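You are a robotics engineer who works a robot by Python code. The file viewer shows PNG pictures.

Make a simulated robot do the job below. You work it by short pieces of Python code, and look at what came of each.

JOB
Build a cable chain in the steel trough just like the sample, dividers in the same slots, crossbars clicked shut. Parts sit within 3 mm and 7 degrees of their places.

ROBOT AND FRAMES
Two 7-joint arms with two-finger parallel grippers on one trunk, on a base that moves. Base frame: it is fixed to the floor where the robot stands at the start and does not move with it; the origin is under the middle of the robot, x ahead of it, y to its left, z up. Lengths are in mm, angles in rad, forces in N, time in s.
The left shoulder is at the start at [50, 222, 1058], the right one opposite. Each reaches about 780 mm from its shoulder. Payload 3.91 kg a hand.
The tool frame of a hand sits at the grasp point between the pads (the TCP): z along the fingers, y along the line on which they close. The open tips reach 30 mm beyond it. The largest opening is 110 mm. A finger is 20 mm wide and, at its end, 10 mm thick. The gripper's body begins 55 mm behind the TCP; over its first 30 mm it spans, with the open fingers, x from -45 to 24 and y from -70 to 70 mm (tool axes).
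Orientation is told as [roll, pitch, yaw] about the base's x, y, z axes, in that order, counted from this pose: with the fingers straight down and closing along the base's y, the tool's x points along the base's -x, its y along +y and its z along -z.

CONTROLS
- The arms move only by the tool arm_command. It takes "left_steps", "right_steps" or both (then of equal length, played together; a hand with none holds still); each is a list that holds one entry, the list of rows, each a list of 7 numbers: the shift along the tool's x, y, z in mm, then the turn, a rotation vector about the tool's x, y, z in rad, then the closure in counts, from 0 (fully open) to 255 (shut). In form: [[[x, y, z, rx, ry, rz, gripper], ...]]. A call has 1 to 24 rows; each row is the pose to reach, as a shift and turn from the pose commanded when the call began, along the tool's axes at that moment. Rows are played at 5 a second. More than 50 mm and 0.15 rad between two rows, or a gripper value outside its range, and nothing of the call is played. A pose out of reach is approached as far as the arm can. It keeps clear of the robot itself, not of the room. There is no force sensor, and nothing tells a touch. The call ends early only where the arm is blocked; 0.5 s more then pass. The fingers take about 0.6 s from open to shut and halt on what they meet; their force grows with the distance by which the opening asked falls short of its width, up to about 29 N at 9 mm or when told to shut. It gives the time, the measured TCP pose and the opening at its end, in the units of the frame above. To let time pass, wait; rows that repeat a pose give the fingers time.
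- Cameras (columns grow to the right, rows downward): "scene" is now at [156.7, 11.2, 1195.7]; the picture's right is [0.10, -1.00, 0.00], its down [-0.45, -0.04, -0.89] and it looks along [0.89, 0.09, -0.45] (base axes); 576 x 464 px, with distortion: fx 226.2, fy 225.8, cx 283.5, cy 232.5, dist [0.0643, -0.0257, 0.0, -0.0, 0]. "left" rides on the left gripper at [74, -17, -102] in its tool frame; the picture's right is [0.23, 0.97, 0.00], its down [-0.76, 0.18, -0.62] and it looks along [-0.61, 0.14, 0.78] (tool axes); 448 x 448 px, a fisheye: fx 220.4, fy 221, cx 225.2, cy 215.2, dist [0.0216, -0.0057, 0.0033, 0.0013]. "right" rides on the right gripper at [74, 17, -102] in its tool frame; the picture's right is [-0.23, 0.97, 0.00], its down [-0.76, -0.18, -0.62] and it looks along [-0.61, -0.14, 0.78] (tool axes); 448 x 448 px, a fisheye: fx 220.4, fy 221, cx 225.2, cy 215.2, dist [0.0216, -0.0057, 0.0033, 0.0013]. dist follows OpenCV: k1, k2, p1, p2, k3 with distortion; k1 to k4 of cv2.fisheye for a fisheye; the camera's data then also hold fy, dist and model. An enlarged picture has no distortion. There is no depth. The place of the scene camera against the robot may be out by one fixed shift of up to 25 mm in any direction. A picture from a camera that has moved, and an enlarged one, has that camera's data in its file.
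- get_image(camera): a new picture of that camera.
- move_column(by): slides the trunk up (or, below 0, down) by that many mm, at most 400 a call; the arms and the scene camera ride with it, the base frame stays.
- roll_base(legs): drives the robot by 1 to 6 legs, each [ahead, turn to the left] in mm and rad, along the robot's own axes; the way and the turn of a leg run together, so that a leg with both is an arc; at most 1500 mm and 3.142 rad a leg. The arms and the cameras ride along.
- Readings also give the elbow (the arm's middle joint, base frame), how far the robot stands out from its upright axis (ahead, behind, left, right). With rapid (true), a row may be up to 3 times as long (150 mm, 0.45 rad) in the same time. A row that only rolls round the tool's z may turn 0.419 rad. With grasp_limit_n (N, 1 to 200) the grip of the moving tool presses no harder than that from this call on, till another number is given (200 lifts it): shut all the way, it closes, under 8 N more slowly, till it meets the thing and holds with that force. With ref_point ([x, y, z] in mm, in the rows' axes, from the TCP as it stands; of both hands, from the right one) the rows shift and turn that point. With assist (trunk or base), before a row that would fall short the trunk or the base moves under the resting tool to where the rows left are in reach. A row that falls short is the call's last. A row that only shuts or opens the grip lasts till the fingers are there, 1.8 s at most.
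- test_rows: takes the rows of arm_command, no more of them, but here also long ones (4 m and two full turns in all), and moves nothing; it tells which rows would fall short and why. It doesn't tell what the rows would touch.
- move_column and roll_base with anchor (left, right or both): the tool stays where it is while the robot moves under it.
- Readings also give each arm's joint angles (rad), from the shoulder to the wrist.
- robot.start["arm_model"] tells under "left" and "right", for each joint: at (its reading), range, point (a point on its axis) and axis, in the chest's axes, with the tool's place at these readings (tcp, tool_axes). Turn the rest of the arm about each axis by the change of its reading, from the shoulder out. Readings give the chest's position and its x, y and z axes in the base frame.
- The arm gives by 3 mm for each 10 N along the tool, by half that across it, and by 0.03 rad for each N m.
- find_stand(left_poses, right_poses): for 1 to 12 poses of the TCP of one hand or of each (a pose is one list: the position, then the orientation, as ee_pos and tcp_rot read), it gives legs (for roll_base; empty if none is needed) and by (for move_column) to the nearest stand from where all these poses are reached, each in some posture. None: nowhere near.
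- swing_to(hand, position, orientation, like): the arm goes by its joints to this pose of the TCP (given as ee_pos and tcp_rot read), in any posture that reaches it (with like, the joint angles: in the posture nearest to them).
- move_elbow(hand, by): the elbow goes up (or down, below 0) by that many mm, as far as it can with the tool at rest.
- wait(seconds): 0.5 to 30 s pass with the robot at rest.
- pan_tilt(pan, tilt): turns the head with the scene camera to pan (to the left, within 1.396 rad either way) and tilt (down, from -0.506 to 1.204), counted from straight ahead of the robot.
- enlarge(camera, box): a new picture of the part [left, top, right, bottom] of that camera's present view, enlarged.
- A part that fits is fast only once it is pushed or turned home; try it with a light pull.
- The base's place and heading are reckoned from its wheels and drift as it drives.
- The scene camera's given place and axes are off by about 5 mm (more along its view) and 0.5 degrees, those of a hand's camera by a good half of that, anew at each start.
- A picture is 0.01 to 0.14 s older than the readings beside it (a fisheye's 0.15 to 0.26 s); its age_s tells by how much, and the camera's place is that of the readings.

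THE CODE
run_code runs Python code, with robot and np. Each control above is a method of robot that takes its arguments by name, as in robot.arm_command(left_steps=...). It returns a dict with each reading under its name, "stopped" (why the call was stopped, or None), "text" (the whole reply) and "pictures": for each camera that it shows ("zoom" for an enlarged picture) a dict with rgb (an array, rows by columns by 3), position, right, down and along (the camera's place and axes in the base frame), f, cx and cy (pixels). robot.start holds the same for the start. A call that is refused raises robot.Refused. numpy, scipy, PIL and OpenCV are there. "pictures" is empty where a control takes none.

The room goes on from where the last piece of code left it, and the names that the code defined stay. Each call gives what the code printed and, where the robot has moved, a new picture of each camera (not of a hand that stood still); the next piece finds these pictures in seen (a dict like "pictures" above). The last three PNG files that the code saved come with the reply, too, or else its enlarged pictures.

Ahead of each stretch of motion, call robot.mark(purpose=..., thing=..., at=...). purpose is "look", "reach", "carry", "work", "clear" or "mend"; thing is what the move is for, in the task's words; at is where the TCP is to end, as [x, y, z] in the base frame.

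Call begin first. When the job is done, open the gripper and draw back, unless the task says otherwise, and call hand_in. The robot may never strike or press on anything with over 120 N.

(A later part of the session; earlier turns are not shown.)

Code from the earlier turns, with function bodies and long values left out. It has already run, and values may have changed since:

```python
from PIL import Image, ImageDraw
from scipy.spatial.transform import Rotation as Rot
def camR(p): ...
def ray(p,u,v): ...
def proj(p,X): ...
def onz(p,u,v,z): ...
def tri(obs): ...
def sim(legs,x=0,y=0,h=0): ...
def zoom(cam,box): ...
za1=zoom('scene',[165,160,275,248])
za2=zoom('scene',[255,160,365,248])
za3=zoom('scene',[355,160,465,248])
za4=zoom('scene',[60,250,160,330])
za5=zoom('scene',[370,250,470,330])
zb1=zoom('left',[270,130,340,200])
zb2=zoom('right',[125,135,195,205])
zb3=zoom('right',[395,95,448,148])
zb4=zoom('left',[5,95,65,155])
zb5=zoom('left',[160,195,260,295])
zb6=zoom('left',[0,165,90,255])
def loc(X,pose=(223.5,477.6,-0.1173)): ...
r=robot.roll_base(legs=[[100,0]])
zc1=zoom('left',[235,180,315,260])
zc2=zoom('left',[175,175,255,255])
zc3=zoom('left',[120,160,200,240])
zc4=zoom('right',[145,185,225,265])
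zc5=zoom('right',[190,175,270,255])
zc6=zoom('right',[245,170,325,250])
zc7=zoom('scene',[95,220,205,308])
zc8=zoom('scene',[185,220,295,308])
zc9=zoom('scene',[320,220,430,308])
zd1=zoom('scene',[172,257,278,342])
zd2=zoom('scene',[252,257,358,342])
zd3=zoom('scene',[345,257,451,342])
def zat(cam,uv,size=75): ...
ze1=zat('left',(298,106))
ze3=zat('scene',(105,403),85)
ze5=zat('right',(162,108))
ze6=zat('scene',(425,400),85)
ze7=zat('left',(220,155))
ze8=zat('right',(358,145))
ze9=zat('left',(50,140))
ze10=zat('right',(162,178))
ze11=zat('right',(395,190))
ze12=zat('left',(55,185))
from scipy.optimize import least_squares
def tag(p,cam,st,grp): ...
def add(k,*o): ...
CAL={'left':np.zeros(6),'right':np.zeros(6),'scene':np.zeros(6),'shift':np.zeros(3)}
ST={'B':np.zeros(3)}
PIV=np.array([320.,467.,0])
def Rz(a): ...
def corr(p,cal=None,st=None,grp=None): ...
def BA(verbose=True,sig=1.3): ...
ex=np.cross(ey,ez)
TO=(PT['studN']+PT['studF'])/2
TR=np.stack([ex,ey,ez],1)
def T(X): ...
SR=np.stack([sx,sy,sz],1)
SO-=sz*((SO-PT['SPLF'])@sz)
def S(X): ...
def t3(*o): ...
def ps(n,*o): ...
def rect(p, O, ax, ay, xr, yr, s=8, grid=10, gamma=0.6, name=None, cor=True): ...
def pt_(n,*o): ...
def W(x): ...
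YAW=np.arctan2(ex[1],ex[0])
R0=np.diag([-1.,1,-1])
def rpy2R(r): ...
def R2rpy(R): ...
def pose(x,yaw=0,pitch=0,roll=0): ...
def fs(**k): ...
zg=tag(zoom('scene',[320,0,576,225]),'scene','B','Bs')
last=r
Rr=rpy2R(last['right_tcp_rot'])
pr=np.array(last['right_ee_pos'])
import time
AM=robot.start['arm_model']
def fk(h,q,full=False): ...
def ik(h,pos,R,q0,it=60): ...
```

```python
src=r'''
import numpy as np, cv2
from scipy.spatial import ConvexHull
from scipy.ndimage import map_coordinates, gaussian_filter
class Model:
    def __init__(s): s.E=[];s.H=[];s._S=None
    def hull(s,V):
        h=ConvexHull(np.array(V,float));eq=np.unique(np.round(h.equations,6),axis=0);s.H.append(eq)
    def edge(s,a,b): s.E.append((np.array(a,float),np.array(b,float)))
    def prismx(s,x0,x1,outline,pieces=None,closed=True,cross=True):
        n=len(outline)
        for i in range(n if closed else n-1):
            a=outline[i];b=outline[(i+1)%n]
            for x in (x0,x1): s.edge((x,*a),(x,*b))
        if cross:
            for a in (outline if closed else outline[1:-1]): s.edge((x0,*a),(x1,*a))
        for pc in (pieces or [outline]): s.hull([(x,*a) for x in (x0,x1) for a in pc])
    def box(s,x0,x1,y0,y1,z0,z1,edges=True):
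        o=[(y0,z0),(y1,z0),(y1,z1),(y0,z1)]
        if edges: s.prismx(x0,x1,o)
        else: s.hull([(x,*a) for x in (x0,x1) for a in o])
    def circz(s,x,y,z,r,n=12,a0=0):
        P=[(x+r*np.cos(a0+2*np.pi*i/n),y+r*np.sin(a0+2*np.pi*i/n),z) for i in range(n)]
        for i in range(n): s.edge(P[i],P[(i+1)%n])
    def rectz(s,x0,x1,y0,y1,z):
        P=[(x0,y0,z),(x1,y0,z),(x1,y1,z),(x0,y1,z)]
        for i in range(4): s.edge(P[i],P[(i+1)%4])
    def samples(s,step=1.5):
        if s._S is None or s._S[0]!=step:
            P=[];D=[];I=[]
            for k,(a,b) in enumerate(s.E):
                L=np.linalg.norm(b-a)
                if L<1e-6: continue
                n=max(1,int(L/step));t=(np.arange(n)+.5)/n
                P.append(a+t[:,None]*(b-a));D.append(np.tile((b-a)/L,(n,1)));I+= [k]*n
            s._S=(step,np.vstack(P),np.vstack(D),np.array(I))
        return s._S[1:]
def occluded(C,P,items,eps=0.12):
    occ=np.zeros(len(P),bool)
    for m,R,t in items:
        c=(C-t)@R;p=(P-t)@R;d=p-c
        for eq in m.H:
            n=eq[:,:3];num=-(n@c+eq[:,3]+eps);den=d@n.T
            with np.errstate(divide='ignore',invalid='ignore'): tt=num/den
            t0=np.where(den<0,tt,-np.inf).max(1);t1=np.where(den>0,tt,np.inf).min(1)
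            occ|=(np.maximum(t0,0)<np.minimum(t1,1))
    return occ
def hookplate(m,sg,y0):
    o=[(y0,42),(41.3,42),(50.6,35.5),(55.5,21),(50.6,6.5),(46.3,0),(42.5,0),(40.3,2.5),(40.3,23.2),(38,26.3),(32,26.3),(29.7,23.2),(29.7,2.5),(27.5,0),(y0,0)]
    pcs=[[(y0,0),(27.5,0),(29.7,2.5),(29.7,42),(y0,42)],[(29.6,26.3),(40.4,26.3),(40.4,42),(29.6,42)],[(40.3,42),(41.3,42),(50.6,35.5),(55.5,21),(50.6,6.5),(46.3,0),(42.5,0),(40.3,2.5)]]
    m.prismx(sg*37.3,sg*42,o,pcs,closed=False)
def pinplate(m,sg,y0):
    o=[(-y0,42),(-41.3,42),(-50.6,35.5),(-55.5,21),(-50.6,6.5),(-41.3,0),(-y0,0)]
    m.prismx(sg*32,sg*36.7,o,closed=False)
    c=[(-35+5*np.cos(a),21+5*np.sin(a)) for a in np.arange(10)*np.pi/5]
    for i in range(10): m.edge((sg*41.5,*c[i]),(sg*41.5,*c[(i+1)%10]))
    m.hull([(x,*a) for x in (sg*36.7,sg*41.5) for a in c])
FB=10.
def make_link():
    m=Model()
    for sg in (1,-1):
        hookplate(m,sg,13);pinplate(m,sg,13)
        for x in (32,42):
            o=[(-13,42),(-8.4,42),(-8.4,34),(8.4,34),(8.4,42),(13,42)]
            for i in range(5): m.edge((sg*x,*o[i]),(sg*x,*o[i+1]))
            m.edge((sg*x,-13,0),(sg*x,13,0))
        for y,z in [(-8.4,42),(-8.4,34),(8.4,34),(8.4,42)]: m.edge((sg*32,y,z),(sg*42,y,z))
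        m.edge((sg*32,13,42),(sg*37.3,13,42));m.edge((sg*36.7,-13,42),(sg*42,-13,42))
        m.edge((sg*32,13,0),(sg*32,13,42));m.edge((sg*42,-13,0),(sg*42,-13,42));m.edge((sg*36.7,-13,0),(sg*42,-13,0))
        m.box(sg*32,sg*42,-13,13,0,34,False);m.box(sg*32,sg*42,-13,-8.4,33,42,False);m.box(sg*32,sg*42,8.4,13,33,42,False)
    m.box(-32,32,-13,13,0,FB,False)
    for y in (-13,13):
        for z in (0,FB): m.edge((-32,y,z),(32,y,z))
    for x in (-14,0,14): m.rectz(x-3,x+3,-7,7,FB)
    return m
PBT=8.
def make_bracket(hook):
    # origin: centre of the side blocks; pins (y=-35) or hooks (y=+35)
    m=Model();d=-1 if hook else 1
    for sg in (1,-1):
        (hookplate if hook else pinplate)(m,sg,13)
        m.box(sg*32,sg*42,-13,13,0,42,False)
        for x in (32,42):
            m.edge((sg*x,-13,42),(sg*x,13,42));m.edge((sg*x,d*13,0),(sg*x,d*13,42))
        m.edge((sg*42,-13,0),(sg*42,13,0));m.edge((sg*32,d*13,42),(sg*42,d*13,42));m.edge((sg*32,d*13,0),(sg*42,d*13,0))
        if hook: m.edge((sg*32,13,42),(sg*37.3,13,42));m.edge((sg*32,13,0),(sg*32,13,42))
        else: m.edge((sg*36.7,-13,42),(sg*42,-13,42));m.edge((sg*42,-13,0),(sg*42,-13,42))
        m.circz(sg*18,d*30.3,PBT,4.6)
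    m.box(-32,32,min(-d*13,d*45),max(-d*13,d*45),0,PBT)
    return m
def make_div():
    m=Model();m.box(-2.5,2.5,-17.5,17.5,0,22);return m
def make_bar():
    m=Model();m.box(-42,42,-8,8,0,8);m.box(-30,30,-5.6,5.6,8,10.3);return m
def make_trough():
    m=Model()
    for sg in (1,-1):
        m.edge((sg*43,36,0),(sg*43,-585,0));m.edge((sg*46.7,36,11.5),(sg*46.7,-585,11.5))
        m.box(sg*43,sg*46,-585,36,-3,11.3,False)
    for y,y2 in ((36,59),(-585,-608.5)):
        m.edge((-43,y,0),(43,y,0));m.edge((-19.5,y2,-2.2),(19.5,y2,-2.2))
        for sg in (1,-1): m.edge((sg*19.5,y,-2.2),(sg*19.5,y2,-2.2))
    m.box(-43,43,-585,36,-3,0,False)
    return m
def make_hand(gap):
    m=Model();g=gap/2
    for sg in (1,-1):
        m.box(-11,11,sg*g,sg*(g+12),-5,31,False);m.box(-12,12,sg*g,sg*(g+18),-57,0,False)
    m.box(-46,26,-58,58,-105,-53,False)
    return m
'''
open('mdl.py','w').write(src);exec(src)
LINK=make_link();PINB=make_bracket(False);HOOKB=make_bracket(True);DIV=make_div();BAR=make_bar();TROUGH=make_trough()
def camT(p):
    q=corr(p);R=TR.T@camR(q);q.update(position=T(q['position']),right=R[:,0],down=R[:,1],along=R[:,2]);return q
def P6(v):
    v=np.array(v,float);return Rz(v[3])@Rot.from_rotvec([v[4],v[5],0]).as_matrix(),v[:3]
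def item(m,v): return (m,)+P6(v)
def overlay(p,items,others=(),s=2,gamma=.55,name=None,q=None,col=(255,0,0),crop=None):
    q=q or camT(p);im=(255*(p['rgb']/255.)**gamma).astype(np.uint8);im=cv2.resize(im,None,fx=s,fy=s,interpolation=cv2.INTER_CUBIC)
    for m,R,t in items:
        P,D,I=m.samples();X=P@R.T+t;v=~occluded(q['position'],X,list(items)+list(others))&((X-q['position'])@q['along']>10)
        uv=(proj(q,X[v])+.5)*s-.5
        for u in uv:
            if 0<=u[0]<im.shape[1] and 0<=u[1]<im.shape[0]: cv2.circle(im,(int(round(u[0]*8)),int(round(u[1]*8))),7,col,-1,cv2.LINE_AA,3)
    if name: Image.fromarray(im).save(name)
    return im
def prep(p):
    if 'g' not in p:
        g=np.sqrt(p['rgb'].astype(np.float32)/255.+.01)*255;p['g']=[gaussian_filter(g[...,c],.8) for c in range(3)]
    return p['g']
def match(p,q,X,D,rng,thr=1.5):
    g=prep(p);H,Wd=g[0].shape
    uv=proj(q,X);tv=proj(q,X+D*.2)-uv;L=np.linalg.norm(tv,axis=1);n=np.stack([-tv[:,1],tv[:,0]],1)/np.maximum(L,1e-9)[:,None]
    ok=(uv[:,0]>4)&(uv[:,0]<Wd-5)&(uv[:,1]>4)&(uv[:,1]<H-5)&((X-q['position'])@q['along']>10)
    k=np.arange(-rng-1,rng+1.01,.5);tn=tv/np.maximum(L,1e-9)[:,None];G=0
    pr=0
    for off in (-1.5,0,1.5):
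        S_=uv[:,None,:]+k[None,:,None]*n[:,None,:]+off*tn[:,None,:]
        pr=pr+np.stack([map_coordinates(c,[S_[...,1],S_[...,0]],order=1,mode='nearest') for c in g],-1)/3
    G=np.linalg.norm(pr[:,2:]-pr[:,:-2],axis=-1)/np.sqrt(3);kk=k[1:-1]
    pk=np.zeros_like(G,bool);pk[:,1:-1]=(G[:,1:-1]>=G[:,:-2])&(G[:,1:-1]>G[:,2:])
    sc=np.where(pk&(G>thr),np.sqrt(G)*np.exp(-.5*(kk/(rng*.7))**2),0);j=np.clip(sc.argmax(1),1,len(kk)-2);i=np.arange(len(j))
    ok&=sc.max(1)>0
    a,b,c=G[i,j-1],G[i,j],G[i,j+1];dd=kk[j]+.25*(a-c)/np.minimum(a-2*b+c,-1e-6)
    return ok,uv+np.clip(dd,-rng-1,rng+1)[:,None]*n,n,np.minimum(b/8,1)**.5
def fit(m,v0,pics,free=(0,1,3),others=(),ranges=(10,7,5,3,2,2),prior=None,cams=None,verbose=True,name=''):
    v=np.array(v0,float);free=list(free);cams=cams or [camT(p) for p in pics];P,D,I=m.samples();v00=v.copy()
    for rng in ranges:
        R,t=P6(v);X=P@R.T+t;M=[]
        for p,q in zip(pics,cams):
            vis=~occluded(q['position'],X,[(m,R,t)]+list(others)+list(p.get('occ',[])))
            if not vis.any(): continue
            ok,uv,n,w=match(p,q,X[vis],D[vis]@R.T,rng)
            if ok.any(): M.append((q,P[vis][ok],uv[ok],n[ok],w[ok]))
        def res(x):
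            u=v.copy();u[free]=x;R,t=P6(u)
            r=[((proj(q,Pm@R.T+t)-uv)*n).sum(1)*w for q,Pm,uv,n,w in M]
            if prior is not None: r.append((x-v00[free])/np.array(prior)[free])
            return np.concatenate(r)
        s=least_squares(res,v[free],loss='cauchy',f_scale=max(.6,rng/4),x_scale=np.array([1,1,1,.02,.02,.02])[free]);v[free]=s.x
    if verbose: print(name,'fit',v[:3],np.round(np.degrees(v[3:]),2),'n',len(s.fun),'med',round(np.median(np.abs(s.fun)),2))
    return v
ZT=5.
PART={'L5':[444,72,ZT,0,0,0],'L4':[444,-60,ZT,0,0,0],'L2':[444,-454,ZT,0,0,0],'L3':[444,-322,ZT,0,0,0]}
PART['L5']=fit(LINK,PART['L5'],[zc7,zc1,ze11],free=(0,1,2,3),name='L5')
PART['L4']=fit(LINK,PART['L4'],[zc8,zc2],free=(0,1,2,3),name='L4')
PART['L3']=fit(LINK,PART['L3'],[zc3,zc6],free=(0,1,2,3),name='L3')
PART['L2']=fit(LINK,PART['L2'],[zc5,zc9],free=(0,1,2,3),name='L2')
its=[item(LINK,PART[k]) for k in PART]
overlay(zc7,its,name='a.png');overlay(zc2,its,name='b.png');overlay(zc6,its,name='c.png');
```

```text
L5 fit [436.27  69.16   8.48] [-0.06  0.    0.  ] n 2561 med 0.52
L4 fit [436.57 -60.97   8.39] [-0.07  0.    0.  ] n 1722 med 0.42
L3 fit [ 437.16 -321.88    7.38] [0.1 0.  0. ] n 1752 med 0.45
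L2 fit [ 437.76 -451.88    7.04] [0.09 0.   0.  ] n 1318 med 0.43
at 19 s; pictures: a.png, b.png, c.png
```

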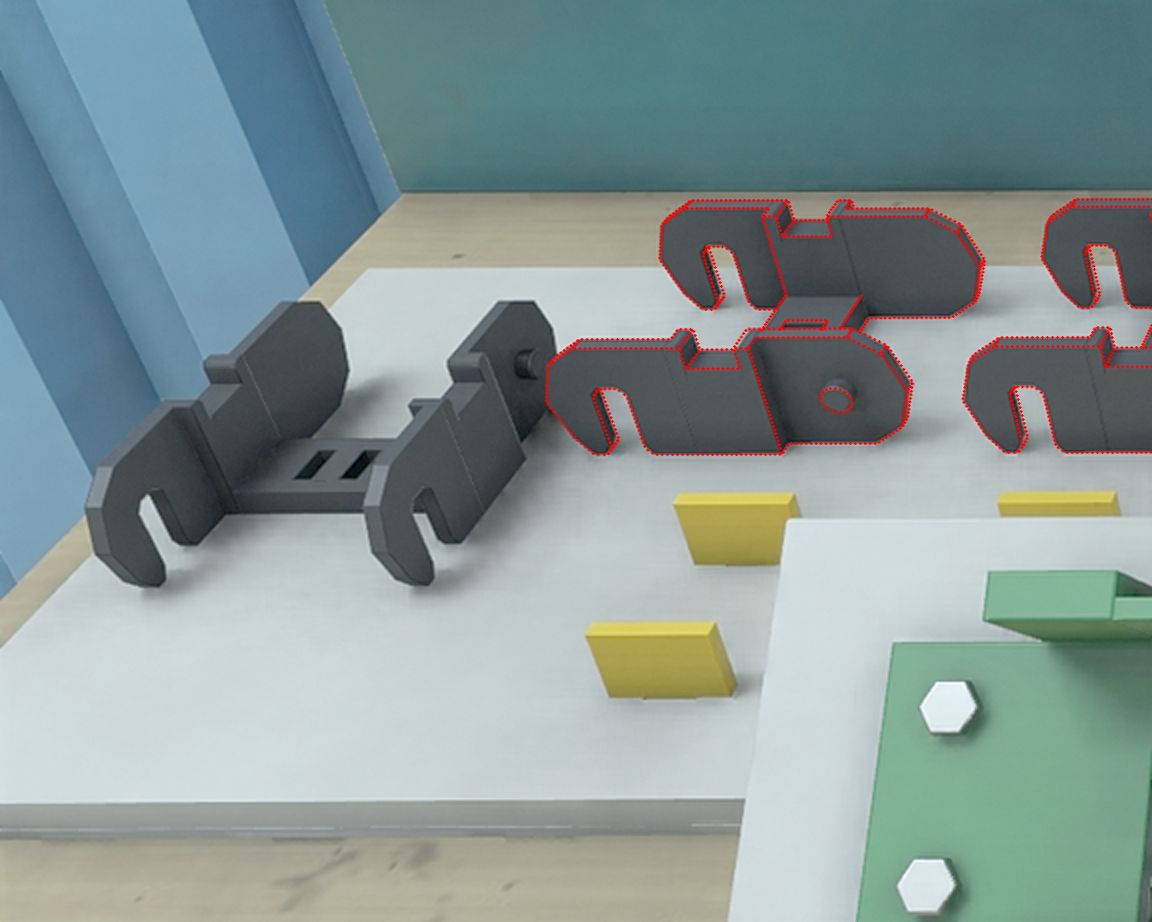

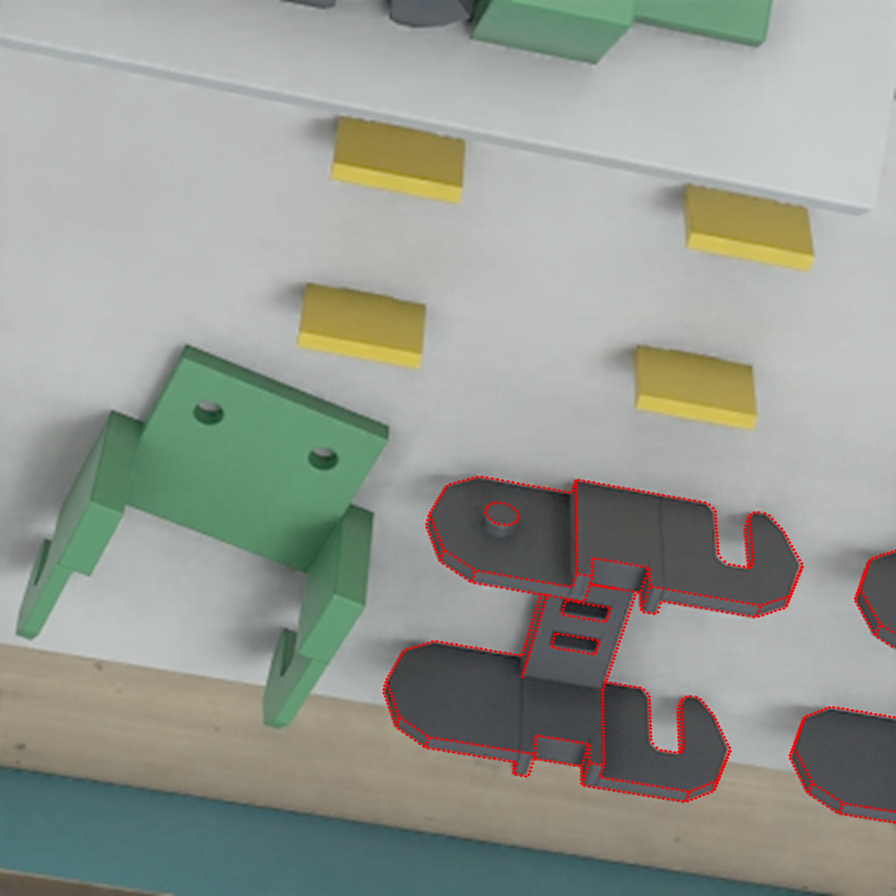

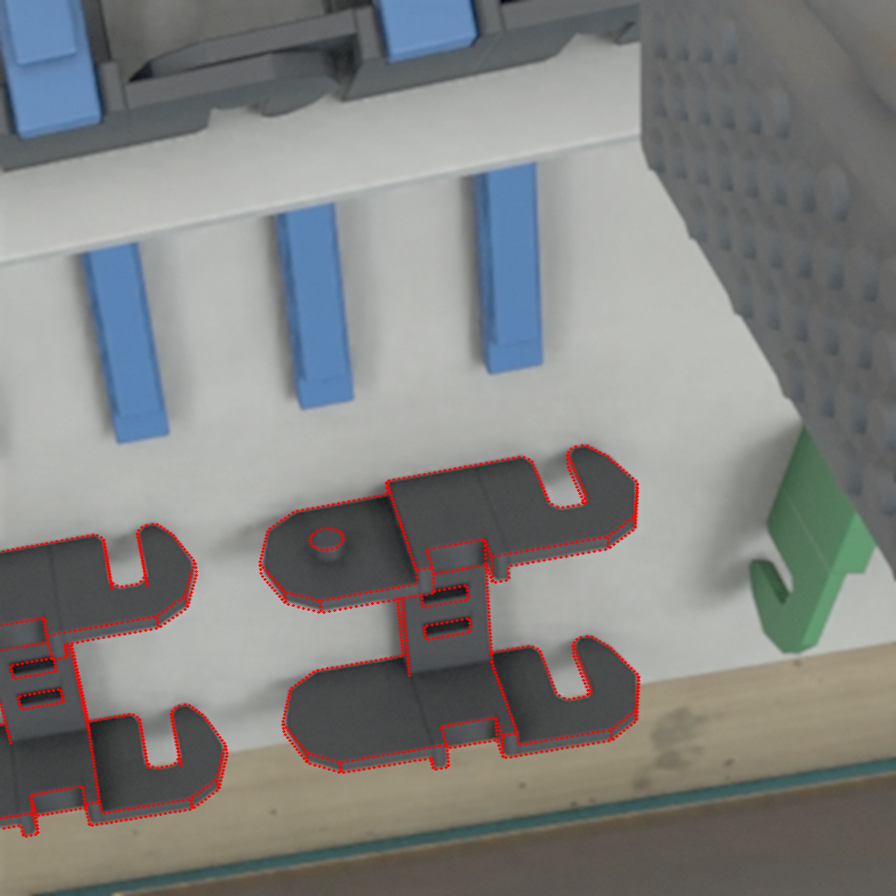

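```python
ZT=7.
def g2(p,u,v,z): return onz(camT(p),u,v,z)
print('L6',g2(zc7,170,232,ZT+10),g2(zc1,341,268,ZT+10),'L1',g2(zc9,290,181,ZT+10),g2(zc4,287,286,ZT+10))
c=g2(zc7,176,232,ZT+10);PART['L6']=fit(LINK,[c[0],c[1],ZT,np.radians(95),0,0],[zc7,ze11],free=(0,1,3),ranges=(20,15,10,7,5,3,2),name='L6')
c=g2(zc4,287,286,ZT+10);PART['L1']=fit(LINK,[c[0],c[1],ZT,np.radians(-85),0,0],[zc9,zc4,ze12],free=(0,1,3),ranges=(20,15,10,7,5,3,2),name='L1')
PART['HB']=fit(HOOKB,[422,-173,ZT,np.radians(-104),0,0],[zc2,zc8],free=(0,1,2,3),name='HB')
PART['PB']=fit(PINB,[315.4,-683,ZT,0,0,0],[zc4,ze12,ze9],free=(0,1,2,3),name='PB')
for i,(x,y) in enumerate([(291,45),(346,45),(291,-50),(346,-50),(291,-145.5),(346,-145.5)]):
    PART['D%d'%i]=fit(DIV,[x,y,ZT,0,0,0],[zc1,zc2,ze8,ze11]+([zc7] if i==0 else []),free=(0,1,2,3),name='D%d'%i)
for i,y in enumerate([-567,-513,-459,-405,-350.5,-296.5]):
    PART['B%d'%i]=fit(BAR,[313,y,ZT,0,0,0],[zc3,zc4,zc5,zc6,ze12],free=(0,1,3),name='B%d'%i)
def mod(k): return {'L':LINK,'H':HOOKB,'P':PINB,'D':DIV,'B':BAR}[k[0]]
its=[item(mod(k),PART[k]) for k in PART]
Image.fromarray(np.hstack([overlay(zc4,its),overlay(zc2,its)])).save('a.png')
Image.fromarray(np.hstack([overlay(zc7,its),overlay(zc9,its)])).save('b.png')
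Image.fromarray(np.hstack([overlay(zc3,its),overlay(ze12,its)])).save('c.png')
```

```text
L6 [379.32 184.68  17.  ] [378.33 177.79  17.  ] L1 [ 425.67 -636.05   17.  ] [ 424.54 -630.78   17.  ]
L6 fit [379.83 178.94   7.  ] [90.26  0.    0.  ] n 1754 med 0.7
L1 fit [ 425.39 -629.35    7.  ] [-79.61   0.     0.  ] n 2447 med 0.46
HB fit [ 420.87 -174.01    9.38] [-104.73    0.      0.  ] n 1467 med 0.37
PB fit [ 314.86 -682.83    7.21] [0.33 0.   0.  ] n 1734 med 0.3
D0 fit [288.86  43.79   9.81] [-2.27  0.    0.  ] n 418 med 0.49
D1 fit [344.02  43.77   8.76] [-2.36  0.    0.  ] n 337 med 0.39
D2 fit [288.03 -52.33  11.27] [-2.29  0.    0.  ] n 409 med 0.57
D3 fit [343.01 -52.26  10.53] [-2.86  0.    0.  ] n 399 med 0.55
D4 fit [ 291.29 -145.97    6.71] [1.55 0.   0.  ] n 180 med 0.49
D5 fit [ 348.56 -145.92    4.58] [-0.04  0.    0.  ] n 121 med 0.19
B0 fit [ 314.61 -567.71    7.  ] [0.14 0.   0.  ] n 849 med 0.55
B1 fit [ 315.63 -513.41    7.  ] [0.07 0.   0.  ] n 549 med 0.34
B2 fit [ 315.42 -459.11    7.  ] [-0.04  0.    0.  ] n 293 med 0.29
B3 fit [ 314.37 -404.93    7.  ] [-0.  0.  0.] n 783 med 0.23
B4 fit [ 315.05 -350.94    7.  ] [-0.09  0.    0.  ] n 594 med 0.53
B5 fit [ 315.13 -296.95    7.  ] [0. 0. 0.] n 550 med 0.48
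at 19 s; pictures: a.png, c.png
```

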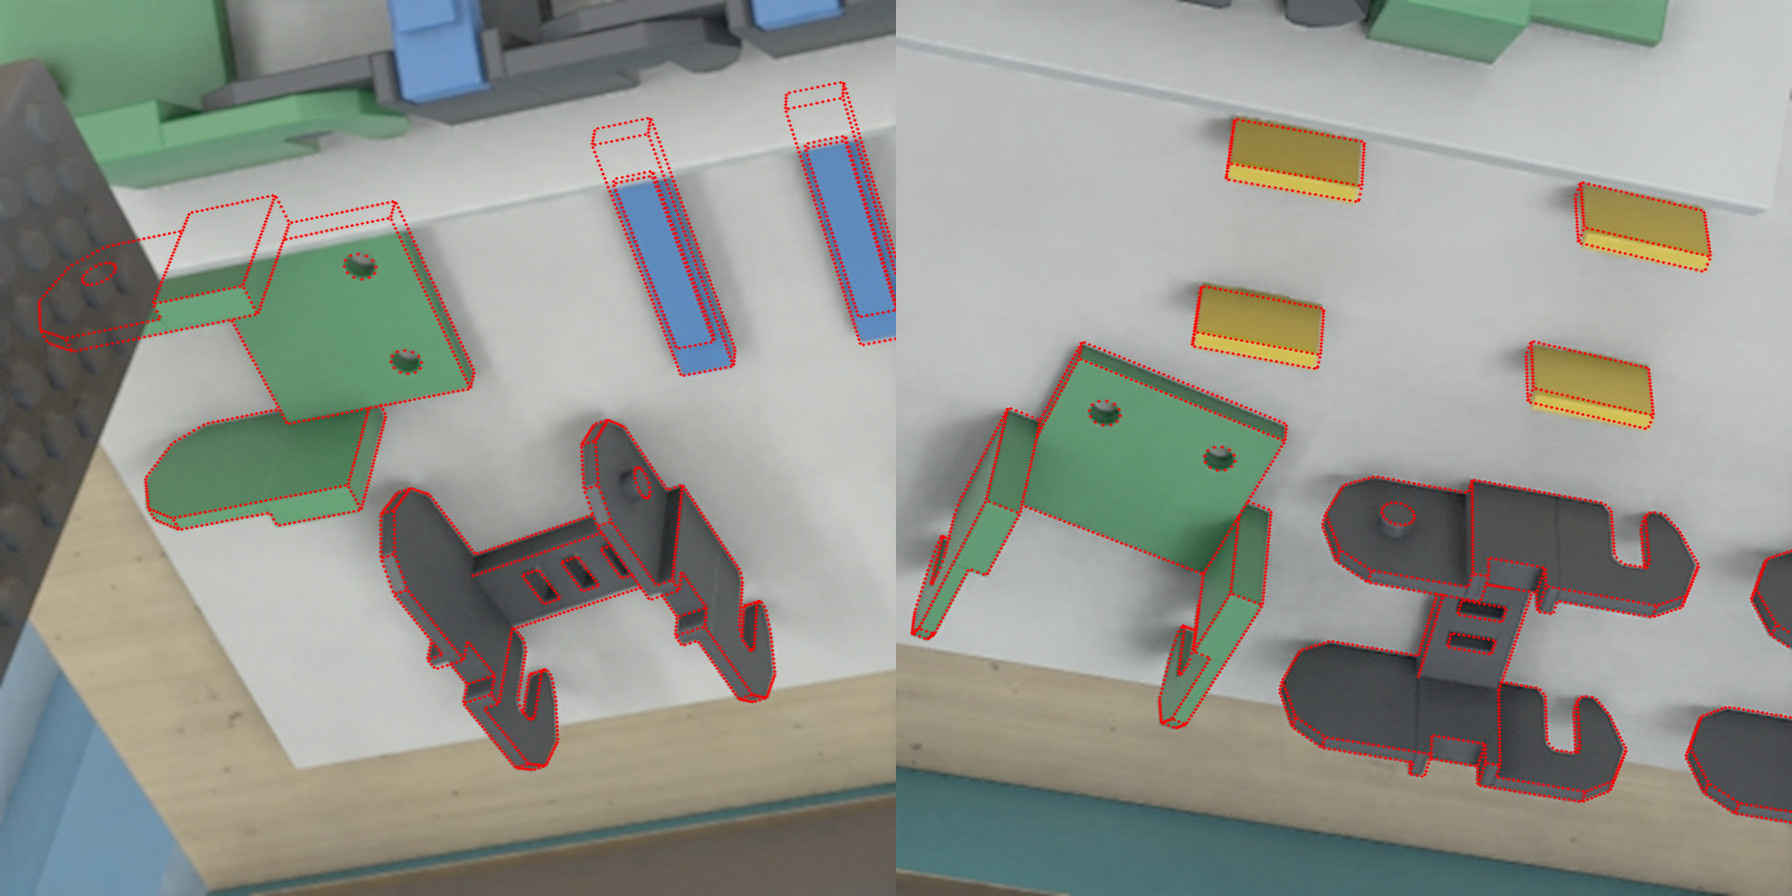

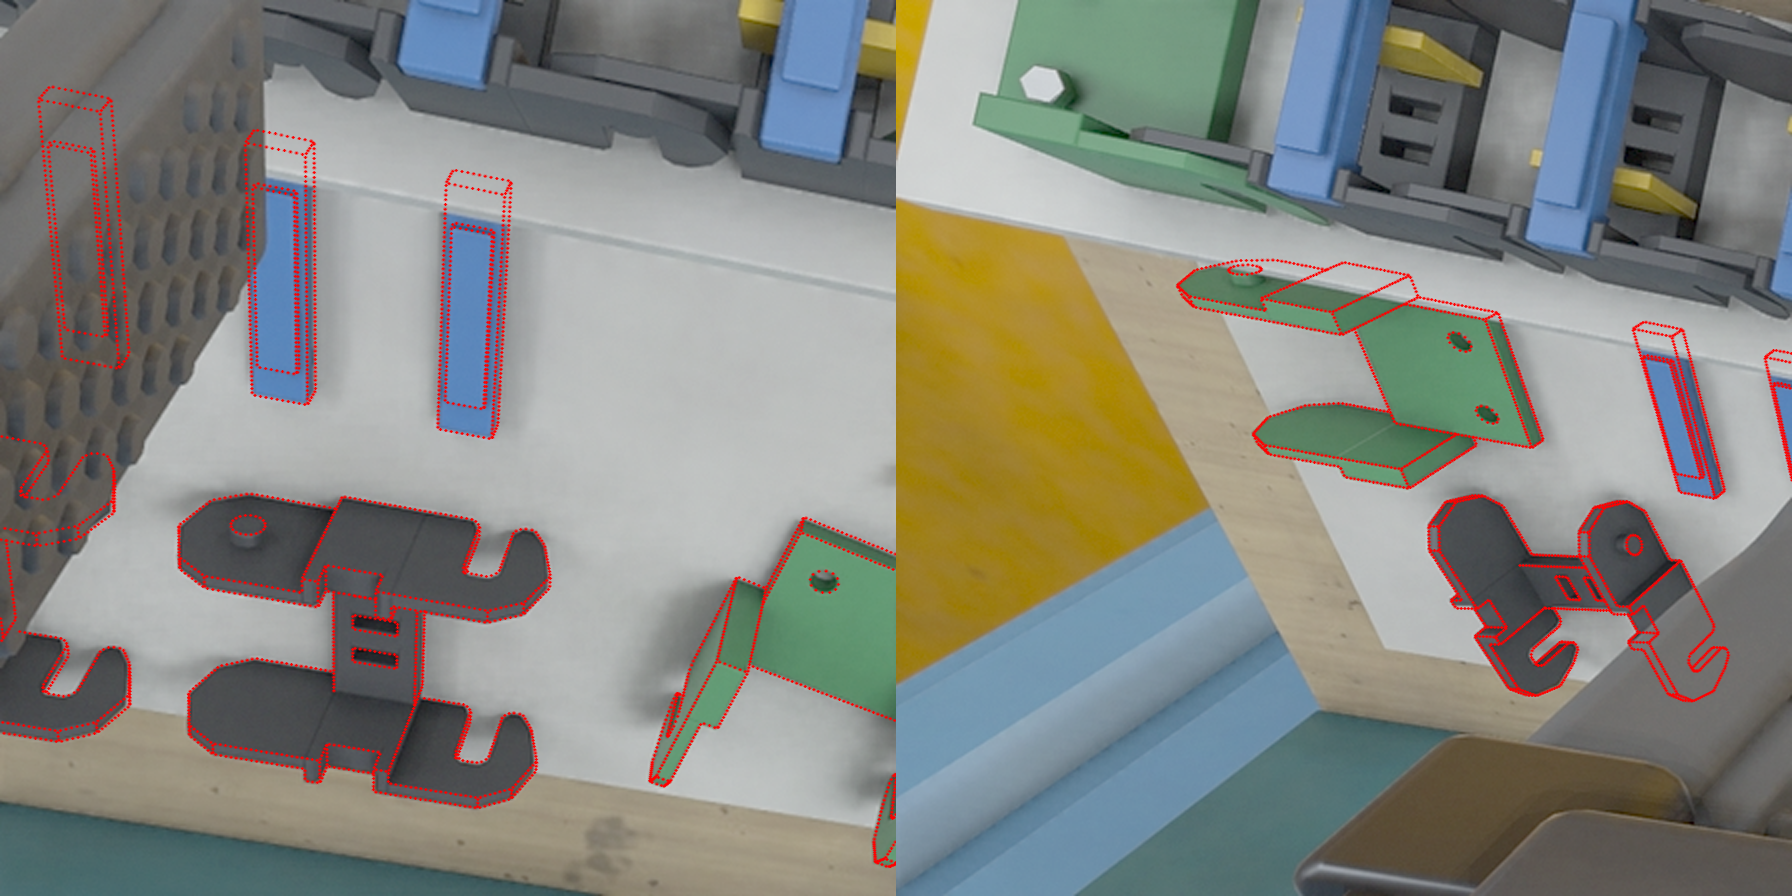

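```python
for i,(x,y) in enumerate([(291,44.5),(346,44.5),(291,-50.5),(346,-50.5),(291,-145.7),(346,-145.7)]): PART['D%d'%i]=np.array([x,y,ZT,0,0,0.])
for k in PART: PART[k]=np.array(PART[k],float);PART[k][2]=ZT
x0,y0,_=T([320.8,467.5,0]);h0=-0.1178-YAW
def mk(v): return [[30,v[0]],[v[1],0],[25,v[2]]]
s=least_squares(lambda v:(np.array(sim(mk(v),x0,y0,h0))-[-286,-451,np.radians(60)])*[1,1,100],[-1.2,130,2.25])
legs=[[float(a),float(b)] for a,b in mk(s.x)];print(legs,[sim(legs[:i],x0,y0,h0) for i in (1,2,3)])
robot.mark(purpose='reach',thing='the end bracket with pins',at=list(W([315,-683,57])))
last=robot.roll_base(legs=legs);print(last['text'])
last=robot.pan_tilt(pan=-0.55,tilt=0.85)
```

```text
[[30.0, -1.3445899250612023], [144.15111917289528, 0.0], [25.0, 2.395305156088378]] [(np.float64(-337.05431260846944), np.float64(-307.4948976161392), np.float64(-1.3481076048917804)), (np.float64(-305.21814181885134), np.float64(-448.0865168124929), np.float64(-1.3481076048917804)), (np.float64(-285.9999999999999), np.float64(-451.0), np.float64(1.0471975511965974))]
time: 29.5
left_ee_pos: [503.7, 682.5, 1329.6]
left_tcp_rot: [0.001, -0.001, 0.917]
left_finger_gap: 109.9
left_joint angles: [2.18, 0.541, -1.421, 1.541, -1.016, 2.014, -1.972]
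left_elbow: [252.3, 729.1, 1387.6]
right_ee_pos: [713.2, 518.0, 1306.7]
right_tcp_rot: [-0.002, -0.001, 0.918]
right_finger_gap: 110.2
right_joint angles: [2.093, 0.581, -1.36, 1.627, -1.061, 2.011, -1.93]
right_elbow: [833.2, 293.6, 1368.3]
trunk travel left (down, up): [-475.0, 8.0]
robot x, y, heading: [374.4, 299.6, 0.919]
stands out: [427.0, 293.0, 425.0, 436.0]
chest position: [374.9, 300.1, 1233.1]
chest axes: [[0.608, 0.794, -0.0002], [-0.794, 0.608, 0.0], [0.0001, 0.0001, 1.0]]
head pan, tilt: [-0.002, 0.548]
at 31 s; pictures: scene, right, left
```

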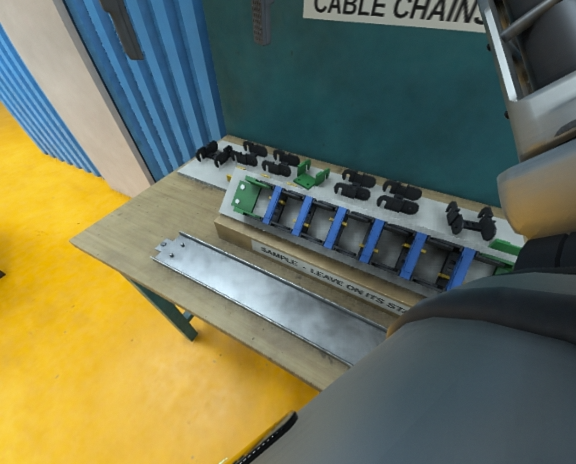

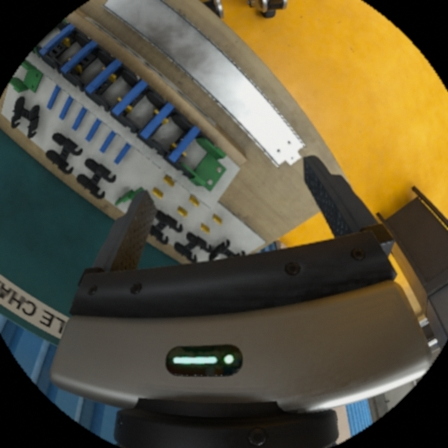

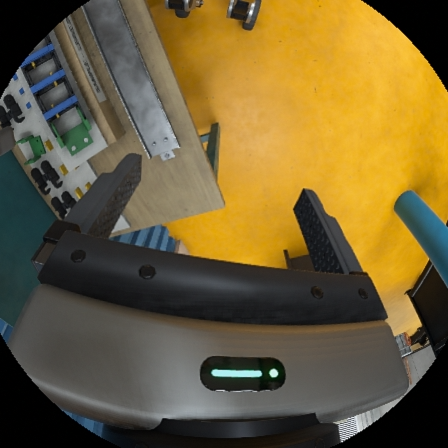

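```python
print('post',T(onz(seen['left'],405,203,0)))
def compose(parts):
    m=Model()
    for mm,v in parts:
        R,t=P6(v)
        for a,b in mm.E: m.edge(R@a+t,R@b+t)
        for eq in mm.H:
            n=eq[:,:3]@R.T;m.H.append(np.c_[n,eq[:,3]-n@t])
    return m
YL=[-100.3-70*i for i in range(6)];SLOT=[14,-14,14,-14,14,-14]
SAMPLE=compose([(PINB,[0,-30.3,0,0,0,0]),(HOOKB,[0,-520.3,0,0,0,0])]+[(LINK,[0,y,0,0,0,0]) for y in YL]+[(BAR,[0,y,34,0,0,0]) for y in YL]+[(DIV,[x,y,10,0,0,0]) for x,y in zip(SLOT,YL)])
SAMPLE.box(-59.5,59.5,-595.5,44,-6,0,False);SAMPLE.rectz(-59.5,59.5,-595.5,44,0)
# world objects: name -> [model,R,t,sigma6]
OBJ={'trough':[TROUGH,np.eye(3),np.zeros(3),None],'sample':[SAMPLE,TR.T@SR,T(SO),np.array([5,5,5,.02,.02,.02])]}
for k in PART: OBJ[k]=[mod(k),*P6(PART[k]),np.array([5,5,3,1e-4,1e-4,.05])]
# cameras
CC={'left':CAL['left'].copy(),'right':CAL['right'].copy(),'scene':CAL['scene'].copy()}
SH={'A':CAL['shift'].copy(),'B':CAL['shift'].copy(),'C':Rz(1.03)@CAL['shift']}
STN={'A':np.r_[ST['A'][:2],0,0,0,ST['A'][2]],'B':np.zeros(6),'C':np.zeros(6)};DZ=np.zeros(1);GG={}
def st2T(st):
    s=STN[st];Q=Rot.from_rotvec(s[3:]*1e-3).as_matrix();piv=T(PIV)*[1,1,0]
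    Rm=Q@TR.T;return Rm,Q@(-TR.T@TO-piv)+piv+s[:3]+[0,0,DZ[0]]
def camT(p):
    U,_,Vt=np.linalg.svd(camR(p));R=U@Vt;c=CC[p['cam']]+GG.get(p['grp'],0)
    pos=p['position']+R@c[:3];R=R@Rot.from_rotvec(c[3:]*1e-3).as_matrix()
    if p['cam']=='scene': pos=pos+SH[p['st']]
    Rm,t=st2T(p['st']);R=Rm@R
    q={k:p[k] for k in ('f','cx','cy','fy','dist','model') if k in p};q.update(position=Rm@pos+t,right=R[:,0],down=R[:,1],along=R[:,2]);return q
def toolT(h,r=None,st=None):
    r=r or last;Rm,t=st2T(st or CUR);return Rm@rpy2R(r[h+'_tcp_rot']),Rm@np.array(r[h+'_ee_pos'])+t
def handocc(r,st): return [(make_hand(r[h+'_finger_gap']),*toolT(h,r,st)) for h in ('left','right')]
def jac_pt(q,X,n):
    u0=proj(q,X);return np.stack([((proj(q,X+e*.01)-u0)*n).sum(1)/.01 for e in np.eye(3)],1),u0
def corresp(p,rng):
    q=camT(p);out=[];its=[tuple(OBJ[k][:3]) for k in p['objs']+p.get('hide',[])]+p.get('occ',[]);H,Wd=p['rgb'].shape[:2]
    for k in p['objs']:
        m,R,t,_=OBJ[k];P,D,I=m.samples();X=P@R.T+t;uv=proj(q,X)
        v=(uv[:,0]>4)&(uv[:,0]<Wd-5)&(uv[:,1]>4)&(uv[:,1]<H-5)&((X-q['position'])@q['along']>10)
        if v.sum()<20: continue
        v[v]=~occluded(q['position'],X[v],its)
        if v.sum()<20: continue
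        ok,uv,n,w=match(p,q,X[v],D[v]@R.T,rng)
        if ok.sum()>15: out.append((k,P[v][ok],uv[ok],n[ok],w[ok]))
    p['C']=out;return out
def eba(pics,new,ranges=(3,2),freeobj=None,freecal=True,verbose=True):
    idx={};n=0
    def blk(k,m):
        nonlocal n;idx[k]=slice(n,n+m);n+=m
    if freecal:
        for c in CC: blk(('c',c),6)
        blk('dz',1)
    for s in {p['st'] for p in pics}: blk(('s',s),6);blk(('h',s),3)
    for g in {p['grp'] for p in pics}: blk(('g',g),6);GG.setdefault(g,np.zeros(6))
    for k in {k for p in pics for k in p['objs']}:
        if OBJ[k][3] is not None and (freeobj is None or k in freeobj): blk(('o',k),6)
    for rng in ranges:
        for p in new: corresp(p,rng)
        for it in range(3):
            H=np.zeros((n,n));g=np.zeros(n);med=[]
            for p in pics:
                q=camT(p);Rc=camR(q);Rm,_=st2T(p['st']);rr=[]
                for k,P,uv,nn,w in p['C']:
                    _,R,t,_=OBJ[k];X=P@R.T+t;Jp,u0=jac_pt(q,X,nn);r=((u0-uv)*nn).sum(1);rr.append(r)
                    sc=max(.7,rng/4) if any(p is x for x in new) else .7
                    ww=w**2/(1+(r/sc)**2)/.6**2*min(1,25/len(r))
                    Jc=-np.c_[Jp@Rc,np.cross(X-q['position'],Jp)@Rc*1e-3]
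                    B=[(('c',p['cam']),Jc),(('g',p['grp']),Jc),('dz',-Jp[:,2:]),(('s',p['st']),-np.c_[Jp,np.cross(X-T(PIV)*[1,1,0],Jp)*1e-3]),(('o',k),np.c_[Jp,np.cross(X-t,Jp)])]
                    if p['cam']=='scene': B.append((('h',p['st']),-Jp@Rm))
                    B=[(idx[a],b) for a,b in B if a in idx];ii=np.concatenate([np.arange(a.start,a.stop) for a,b in B]);J=np.hstack([b for a,b in B])
                    H[np.ix_(ii,ii)]+=J.T@(J*ww[:,None]);g[ii]+=J.T@(ww*r)
                p['med']=np.median(np.abs(np.concatenate(rr))) if rr else np.nan
            def pri(k,val,sig):
                s=idx[k];d=np.arange(s.start,s.stop);H[d,d]+=1/np.array(sig,float)**2;g[d]+=val/np.array(sig,float)**2
            for k in idx:
                if k=='dz': pri(k,DZ,[10])
                elif k[0]=='c': pri(k,CC[k[1]],[4,4,6,7,7,7] if k[1]=='scene' else [2,2,3,4,4,4])
                elif k[0]=='s': pri(k,STN[k[1]],[30,30,.1,.15,.15,40])
                elif k[0]=='h': pri(k,SH[k[1]],[15,15,15])
                elif k[0]=='g': pri(k,GG[k[1]],[.3,.3,.3,.8,.8,.8])
                elif k[0]=='o':
                    o=OBJ[k[1]];val=np.zeros(6)
                    pri(k,val,o[3])
            d=-np.linalg.solve(H,g)
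            for k,s in idx.items():
                if k=='dz': DZ[:]+=d[s]
                elif k[0]=='c': CC[k[1]]+=d[s]
                elif k[0]=='s': STN[k[1]]+=d[s]
                elif k[0]=='h': SH[k[1]]+=d[s]
                elif k[0]=='g': GG[k[1]]+=d[s]
                else:
                    o=OBJ[k[1]];o[2]=o[2]+d[s][:3];o[1]=Rot.from_rotvec(d[s][3:]).as_matrix()@o[1]
    if verbose:
        sd=np.sqrt(np.diag(np.linalg.inv(H)))
        if freecal:
            for c in CC: print(c,CC[c],'sd',sd[idx['c',c]])
            print('dz',DZ,sd[idx['dz']])
        print('med',np.round([p['med'] for p in new],2))
def vec(k):
    _,R,t,_=OBJ[k];y=np.arctan2(R[1,0],R[0,0]);return np.r_[t,y,Rot.from_matrix(Rz(-y)@R).as_rotvec()[:2]]
def show(v): return '[%.2f %.2f %.2f | yaw %.2f tilt %.2f %.2f]'%(*v[:3],*np.degrees(v[3:]))
ALL=list(OBJ)
OLD=[za1,za2,za3,za4,za5,zb1,zb2,zb3,zb4,zb5,zb6,zc1,zc2,zc3,zc4,zc5,zc6,zc7,zc8,zc9,zd1,zd2,zd3,ze1,ze3,ze5,ze6,ze7,ze8,ze9,ze10,ze11,ze12]
rB={'left_ee_pos':[715.3,550,1329.2],'left_tcp_rot':[0,-.001,-.117],'right_ee_pos':[682.2,286.7,1307.4],'right_tcp_rot':[-.001,-.001,-.12],'left_finger_gap':110,'right_finger_gap':110}
rA={'left_ee_pos':[619.3,560.6,1154.3],'left_tcp_rot':[0,-.001,-.117],'right_ee_pos':[586.2,296.7,1131.8],'right_tcp_rot':[-.001,-.001,-.118],'left_finger_gap':110,'right_finger_gap':110}
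for p in OLD: p['objs']=ALL;p['occ']=handocc(rA if p['st']=='A' else rB,p['st'])
t0=time.time();eba(OLD,OLD,ranges=(4,2,2));print(time.time()-t0)
for k in OBJ: print(k,show(vec(k)))
print(STN,SH)
```

```text
post [-1642.9   1358.93  -867.75]
left [-0.4  -0.12  1.66  2.16  3.07 -1.08] sd [1.44 1.43 2.04 0.82 1.72 2.07]
right [ 0.66 -0.08 -1.54  2.8   1.05  1.04] sd [1.44 1.43 2.04 0.89 1.73 2.08]
scene [ 1.83 -0.1  -1.54 -3.51  9.23 -0.18] sd [3.75 3.75 5.24 0.81 2.28 1.49]
dz [0.34] [1.82]
med [0.59 0.51 0.61 0.18 0.38 0.31 0.55 0.25 0.35 0.66 0.49 0.37 0.44 0.47 0.48 0.42 0.45 0.39 0.41 0.43 0.45 0.46 0.54 1.05 0.57 0.77 0.64 0.47 0.44
 0.41 0.43 0.41 0.47]
40.73462510108948
trough [0.00 0.00 0.00 | yaw 0.00 tilt 0.00 0.00]
sample [154.65 -101.86 108.91 | yaw -0.03 tilt 0.10 -39.96]
L5 [436.48 69.44 7.48 | yaw 0.01 tilt 0.00 0.00]
L4 [436.94 -60.73 7.12 | yaw -0.00 tilt -0.00 0.00]
L2 [437.84 -451.51 6.49 | yaw 0.03 tilt -0.00 0.00]
L3 [436.78 -321.28 7.38 | yaw 0.02 tilt 0.00 0.00]
L6 [379.63 178.59 7.02 | yaw 90.22 tilt 0.00 0.00]
L1 [424.48 -628.41 7.25 | yaw -79.60 tilt -0.00 0.00]
HB [421.49 -173.86 7.91 | yaw -104.57 tilt 0.00 -0.00]
PB [314.67 -682.02 7.17 | yaw 0.24 tilt -0.00 0.00]
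D0 [289.05 43.98 9.32 | yaw -1.98 tilt -0.00 0.00]
D1 [343.70 43.58 9.67 | yaw -1.99 tilt -0.00 0.00]
D2 [288.80 -51.76 9.83 | yaw -0.89 tilt -0.00 0.00]
D3 [344.29 -51.75 9.30 | yaw 0.44 tilt -0.00 0.00]
D4 [299.32 -145.20 -6.30 | yaw 0.41 tilt 0.00 0.00]
D5 [344.68 -146.31 9.02 | yaw 0.08 tilt 0.00 0.00]
B0 [313.76 -566.79 7.69 | yaw 0.15 tilt -0.00 -0.00]
B1 [315.28 -512.69 7.48 | yaw 0.09 tilt -0.00 0.00]
B2 [314.88 -458.63 6.25 | yaw -0.03 tilt -0.00 0.00]
B3 [312.92 -404.44 8.75 | yaw -0.00 tilt 0.00 -0.00]
B4 [313.38 -350.40 8.10 | yaw 0.00 tilt -0.00 0.00]
B5 [313.33 -296.43 8.10 | yaw 0.02 tilt -0.00 0.00]
{'A': array([ 0.37,  0.11,  0.02, -0.  ,  0.03, -0.48]), 'B': array([ 0.91,  0.07, -0.02,  0.01, -0.02, -0.16]), 'C': array([0., 0., 0., 0., 0., 0.])} {'A': array([ -6.2 , -12.38,   3.1 ]), 'B': array([ -4.45, -12.18,   3.28]), 'C': array([  8.38, -11.96,   3.01])}
at 31 s; pictures: none, as the robot has not moved
```

```python
def make_div():
    m=Model();m.box(-2.5,2.5,-17.5,17.5,0,24);return m
DIV=make_div()
for i in range(6):
    OBJ['D%d'%i][0]=DIV;OBJ['D%d'%i][2][2]=7.2;OBJ['D%d'%i][1]=np.eye(3)
OBJ['D4'][2][:]=[290,-146,7.2]
for p in OLD: p['C']=[c for c in p['C'] if c[0][0]!='D']
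CUR='C';GID=[0]
def newrest(r):
    global last
    last=r;GID[0]+=1
def zpt(cam,X,size=75,objs=None,base=None):
    b=base or tag(dict(seen[cam]),cam,CUR,'-')
    uv=proj(camT(b),X)[0];p=tag(zat(cam,uv,size),cam,CUR,'%s%d'%(cam[0],GID[0]));p['objs']=objs or [k for k in OBJ];p['occ']=handocc(last,CUR);return p
newrest(last)
NC=[zpt('right',[0,0,0]),zpt('right',[170,-130,130]),zpt('right',[170,-400,130]),zpt('right',[400,-400,20]),zpt('right',[370,-620,20],60),zpt('left',[0,0,0]),zpt('left',[170,-130,130]),zpt('left',[400,-80,20],60),zpt('scene',[0,0,0]),zpt('scene',[170,-150,130]),zpt('scene',[420,-380,20]),zpt('scene',[420,-620,20],60)]
def ov(p,s=1,**k): return overlay(p,[tuple(OBJ[k][:3]) for k in p['objs']],p['occ'],s=s,**k)
Image.fromarray(np.hstack([ov(NC[0]),ov(NC[3]),ov(NC[5])])).save('a.png')
```

```text
at 31 s; pictures: a.png
```

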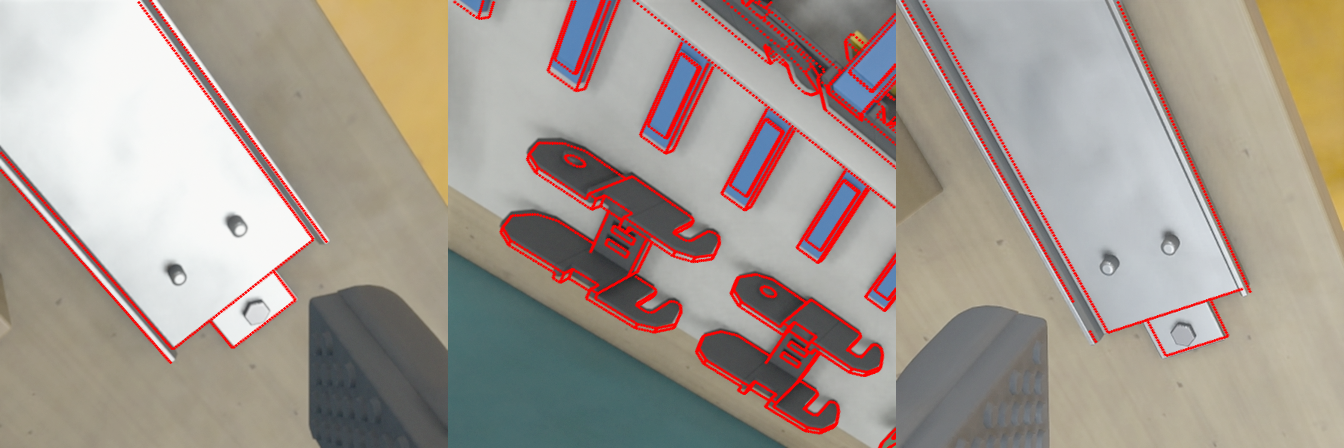

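```python
PICS=OLD+NC
eba(PICS,NC,ranges=(7,4,2,2))
for k in ['PB','L1','L2','L3','B0','B5','D4','D5']: print(k,show(vec(k)))
print(STN['C'],SH['C'])
def chestT(r=None):
    r=r or last;Rm,t=st2T(CUR);return Rm@np.array(r['chest axes']).T,Rm@np.array(r['chest position'])+t
print(chestT(),toolT('right'))
def TP(x,yaw=0,pitch=0,roll=0): return Rz(yaw)@Rot.from_euler('xy',[roll,pitch]).as_matrix()@R0,np.array(x,float)
def simpath(h,poses,q=None,n=12,pr=True):
    Rc,tc=chestT();q=np.array(last[h+'_joint angles'] if q is None else q);p0,Ra=fk(h,q);prev=(Rc@Ra,Rc@p0+tc)
    for Rb,tb in poses:
        rv=Rot.from_matrix(Rb@prev[0].T).as_rotvec();emax=0
        for s in np.arange(1,n+1)/n:
            R=Rot.from_rotvec(rv*s).as_matrix()@prev[0];t=prev[1]+s*(tb-prev[1]);q,e=ik(h,Rc.T@(t-tc),Rc.T@R,q);emax=max(e,emax)
        P=fk(h,q,True)[2]
        if pr: print(tb,'q',q,'err %.1f'%emax,'elbow',Rc@P[3]+tc,'d %.0f'%np.linalg.norm(P[5]-P[1]))
        prev=(Rb,tb)
    return q
Q=-np.pi/2
simpath('right',[TP([260,-380,300],-0.3),TP([315,-682,150],Q),TP([315,-682,57],Q),TP([315,-682,240],Q),TP([0,-200,240],Q),TP([0,-30,50],Q),TP([200,-400,240],Q),TP([424,-628,57],Q-1.39),TP([0,-240,50],Q),TP([437,-321,57],Q)])
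```

```text
left [ 0.05 -0.05  2.04  1.03  0.88  0.24] sd [1.43 1.41 2.02 0.63 1.39 1.66]
right [ 0.37 -0.03 -1.52  0.51 -0.62  2.13] sd [1.43 1.41 2.02 0.66 1.38 1.66]
scene [ 2.45 -0.42 -1.39 -4.02 12.42 -0.14] sd [3.64 3.64 4.97 0.64 1.69 1.33]
dz [0.27] [1.81]
med [0.74 0.85 0.73 0.55 0.5  0.22 0.4  0.4  0.53 0.96 0.94 0.69]
PB [314.20 -681.94 8.11 | yaw 0.22 tilt 0.00 0.00]
L1 [424.12 -628.40 8.16 | yaw -79.59 tilt -0.01 -0.00]
L2 [437.03 -451.56 7.54 | yaw 0.03 tilt 0.00 0.00]
L3 [436.61 -321.27 7.80 | yaw 0.12 tilt -0.00 0.00]
B0 [313.52 -566.83 8.32 | yaw 0.05 tilt -0.00 0.00]
B5 [313.50 -296.38 7.93 | yaw 0.08 tilt -0.00 0.00]
D4 [295.79 -143.68 -3.22 | yaw 0.07 tilt 0.00 0.00]
D5 [342.04 -147.02 10.93 | yaw 0.20 tilt -0.00 -0.00]
[-0.21 -3.69  0.02  0.02  0.04  5.76] [ 7.64 -8.95  2.9 ]
(array([[ 0.51, -0.86,  0.  ],
       [ 0.86,  0.51, -0.  ],
       [-0.  ,  0.  ,  1.  ]]), array([-285.25, -453.73,  365.64])) (array([[-0.51, -0.86,  0.  ],
       [-0.86,  0.51, -0.  ],
       [-0.  , -0.  , -1.  ]]), array([  24.51, -196.79,  439.23]))
[ 260. -380.  300.] q [ 2.03  1.5  -1.62  1.87 -1.41  1.94 -1.4 ] err 0.0 elbow [ 204.74 -642.11  382.5 ] d 380
[ 315. -682.  150.] q [ 1.96  2.29 -1.72  1.7  -1.81  1.75 -1.12] err 0.0 elbow [  50.38 -787.54  293.44] d 416
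[ 315. -682.   57.] q [ 2.04  2.32 -2.01  1.63 -1.89  1.51 -1.15] err 0.0 elbow [  45.59 -782.7   271.51] d 432
[ 315. -682.  240.] q [ 1.84  2.21 -1.42  1.68 -1.7   1.95 -1.1 ] err 0.0 elbow [  66.88 -786.46  325.85] d 420
[   0. -200.  240.] q [ 1.81  0.68 -1.61  2.06 -1.35  1.58  0.84] err 0.1 elbow [ 200.34 -407.82  422.99] d 337
[  0. -30.  50.] q [ 1.43  0.17 -1.78  1.15 -1.61  1.3   0.47] err 0.0 elbow [ 106.41 -286.62  318.69] d 514
[ 200. -400.  240.] q [ 1.92  1.66 -1.66  2.2  -1.44  1.8   0.02] err 0.1 elbow [ 185.42 -680.14  361.68] d 302
[ 424. -628.   57.] q [ 1.84  1.78 -2.19  1.12 -1.47  1.23  0.2 ] err 0.0 elbow [ 163.68 -709.4   341.72] d 517
[   0. -240.   50.] q [ 1.62  0.67 -2.1   2.13 -1.82  1.13  0.98] err 0.1 elbow [ 203.42 -401.02  366.65] d 318
[ 437. -321.   57.] q [ 1.53  0.99 -2.08  0.77 -1.18  1.18 -0.82] err 0.0 elbow [ 227.6  -491.73  348.73] d 557
at 31 s; pictures: none, as the robot has not moved
```

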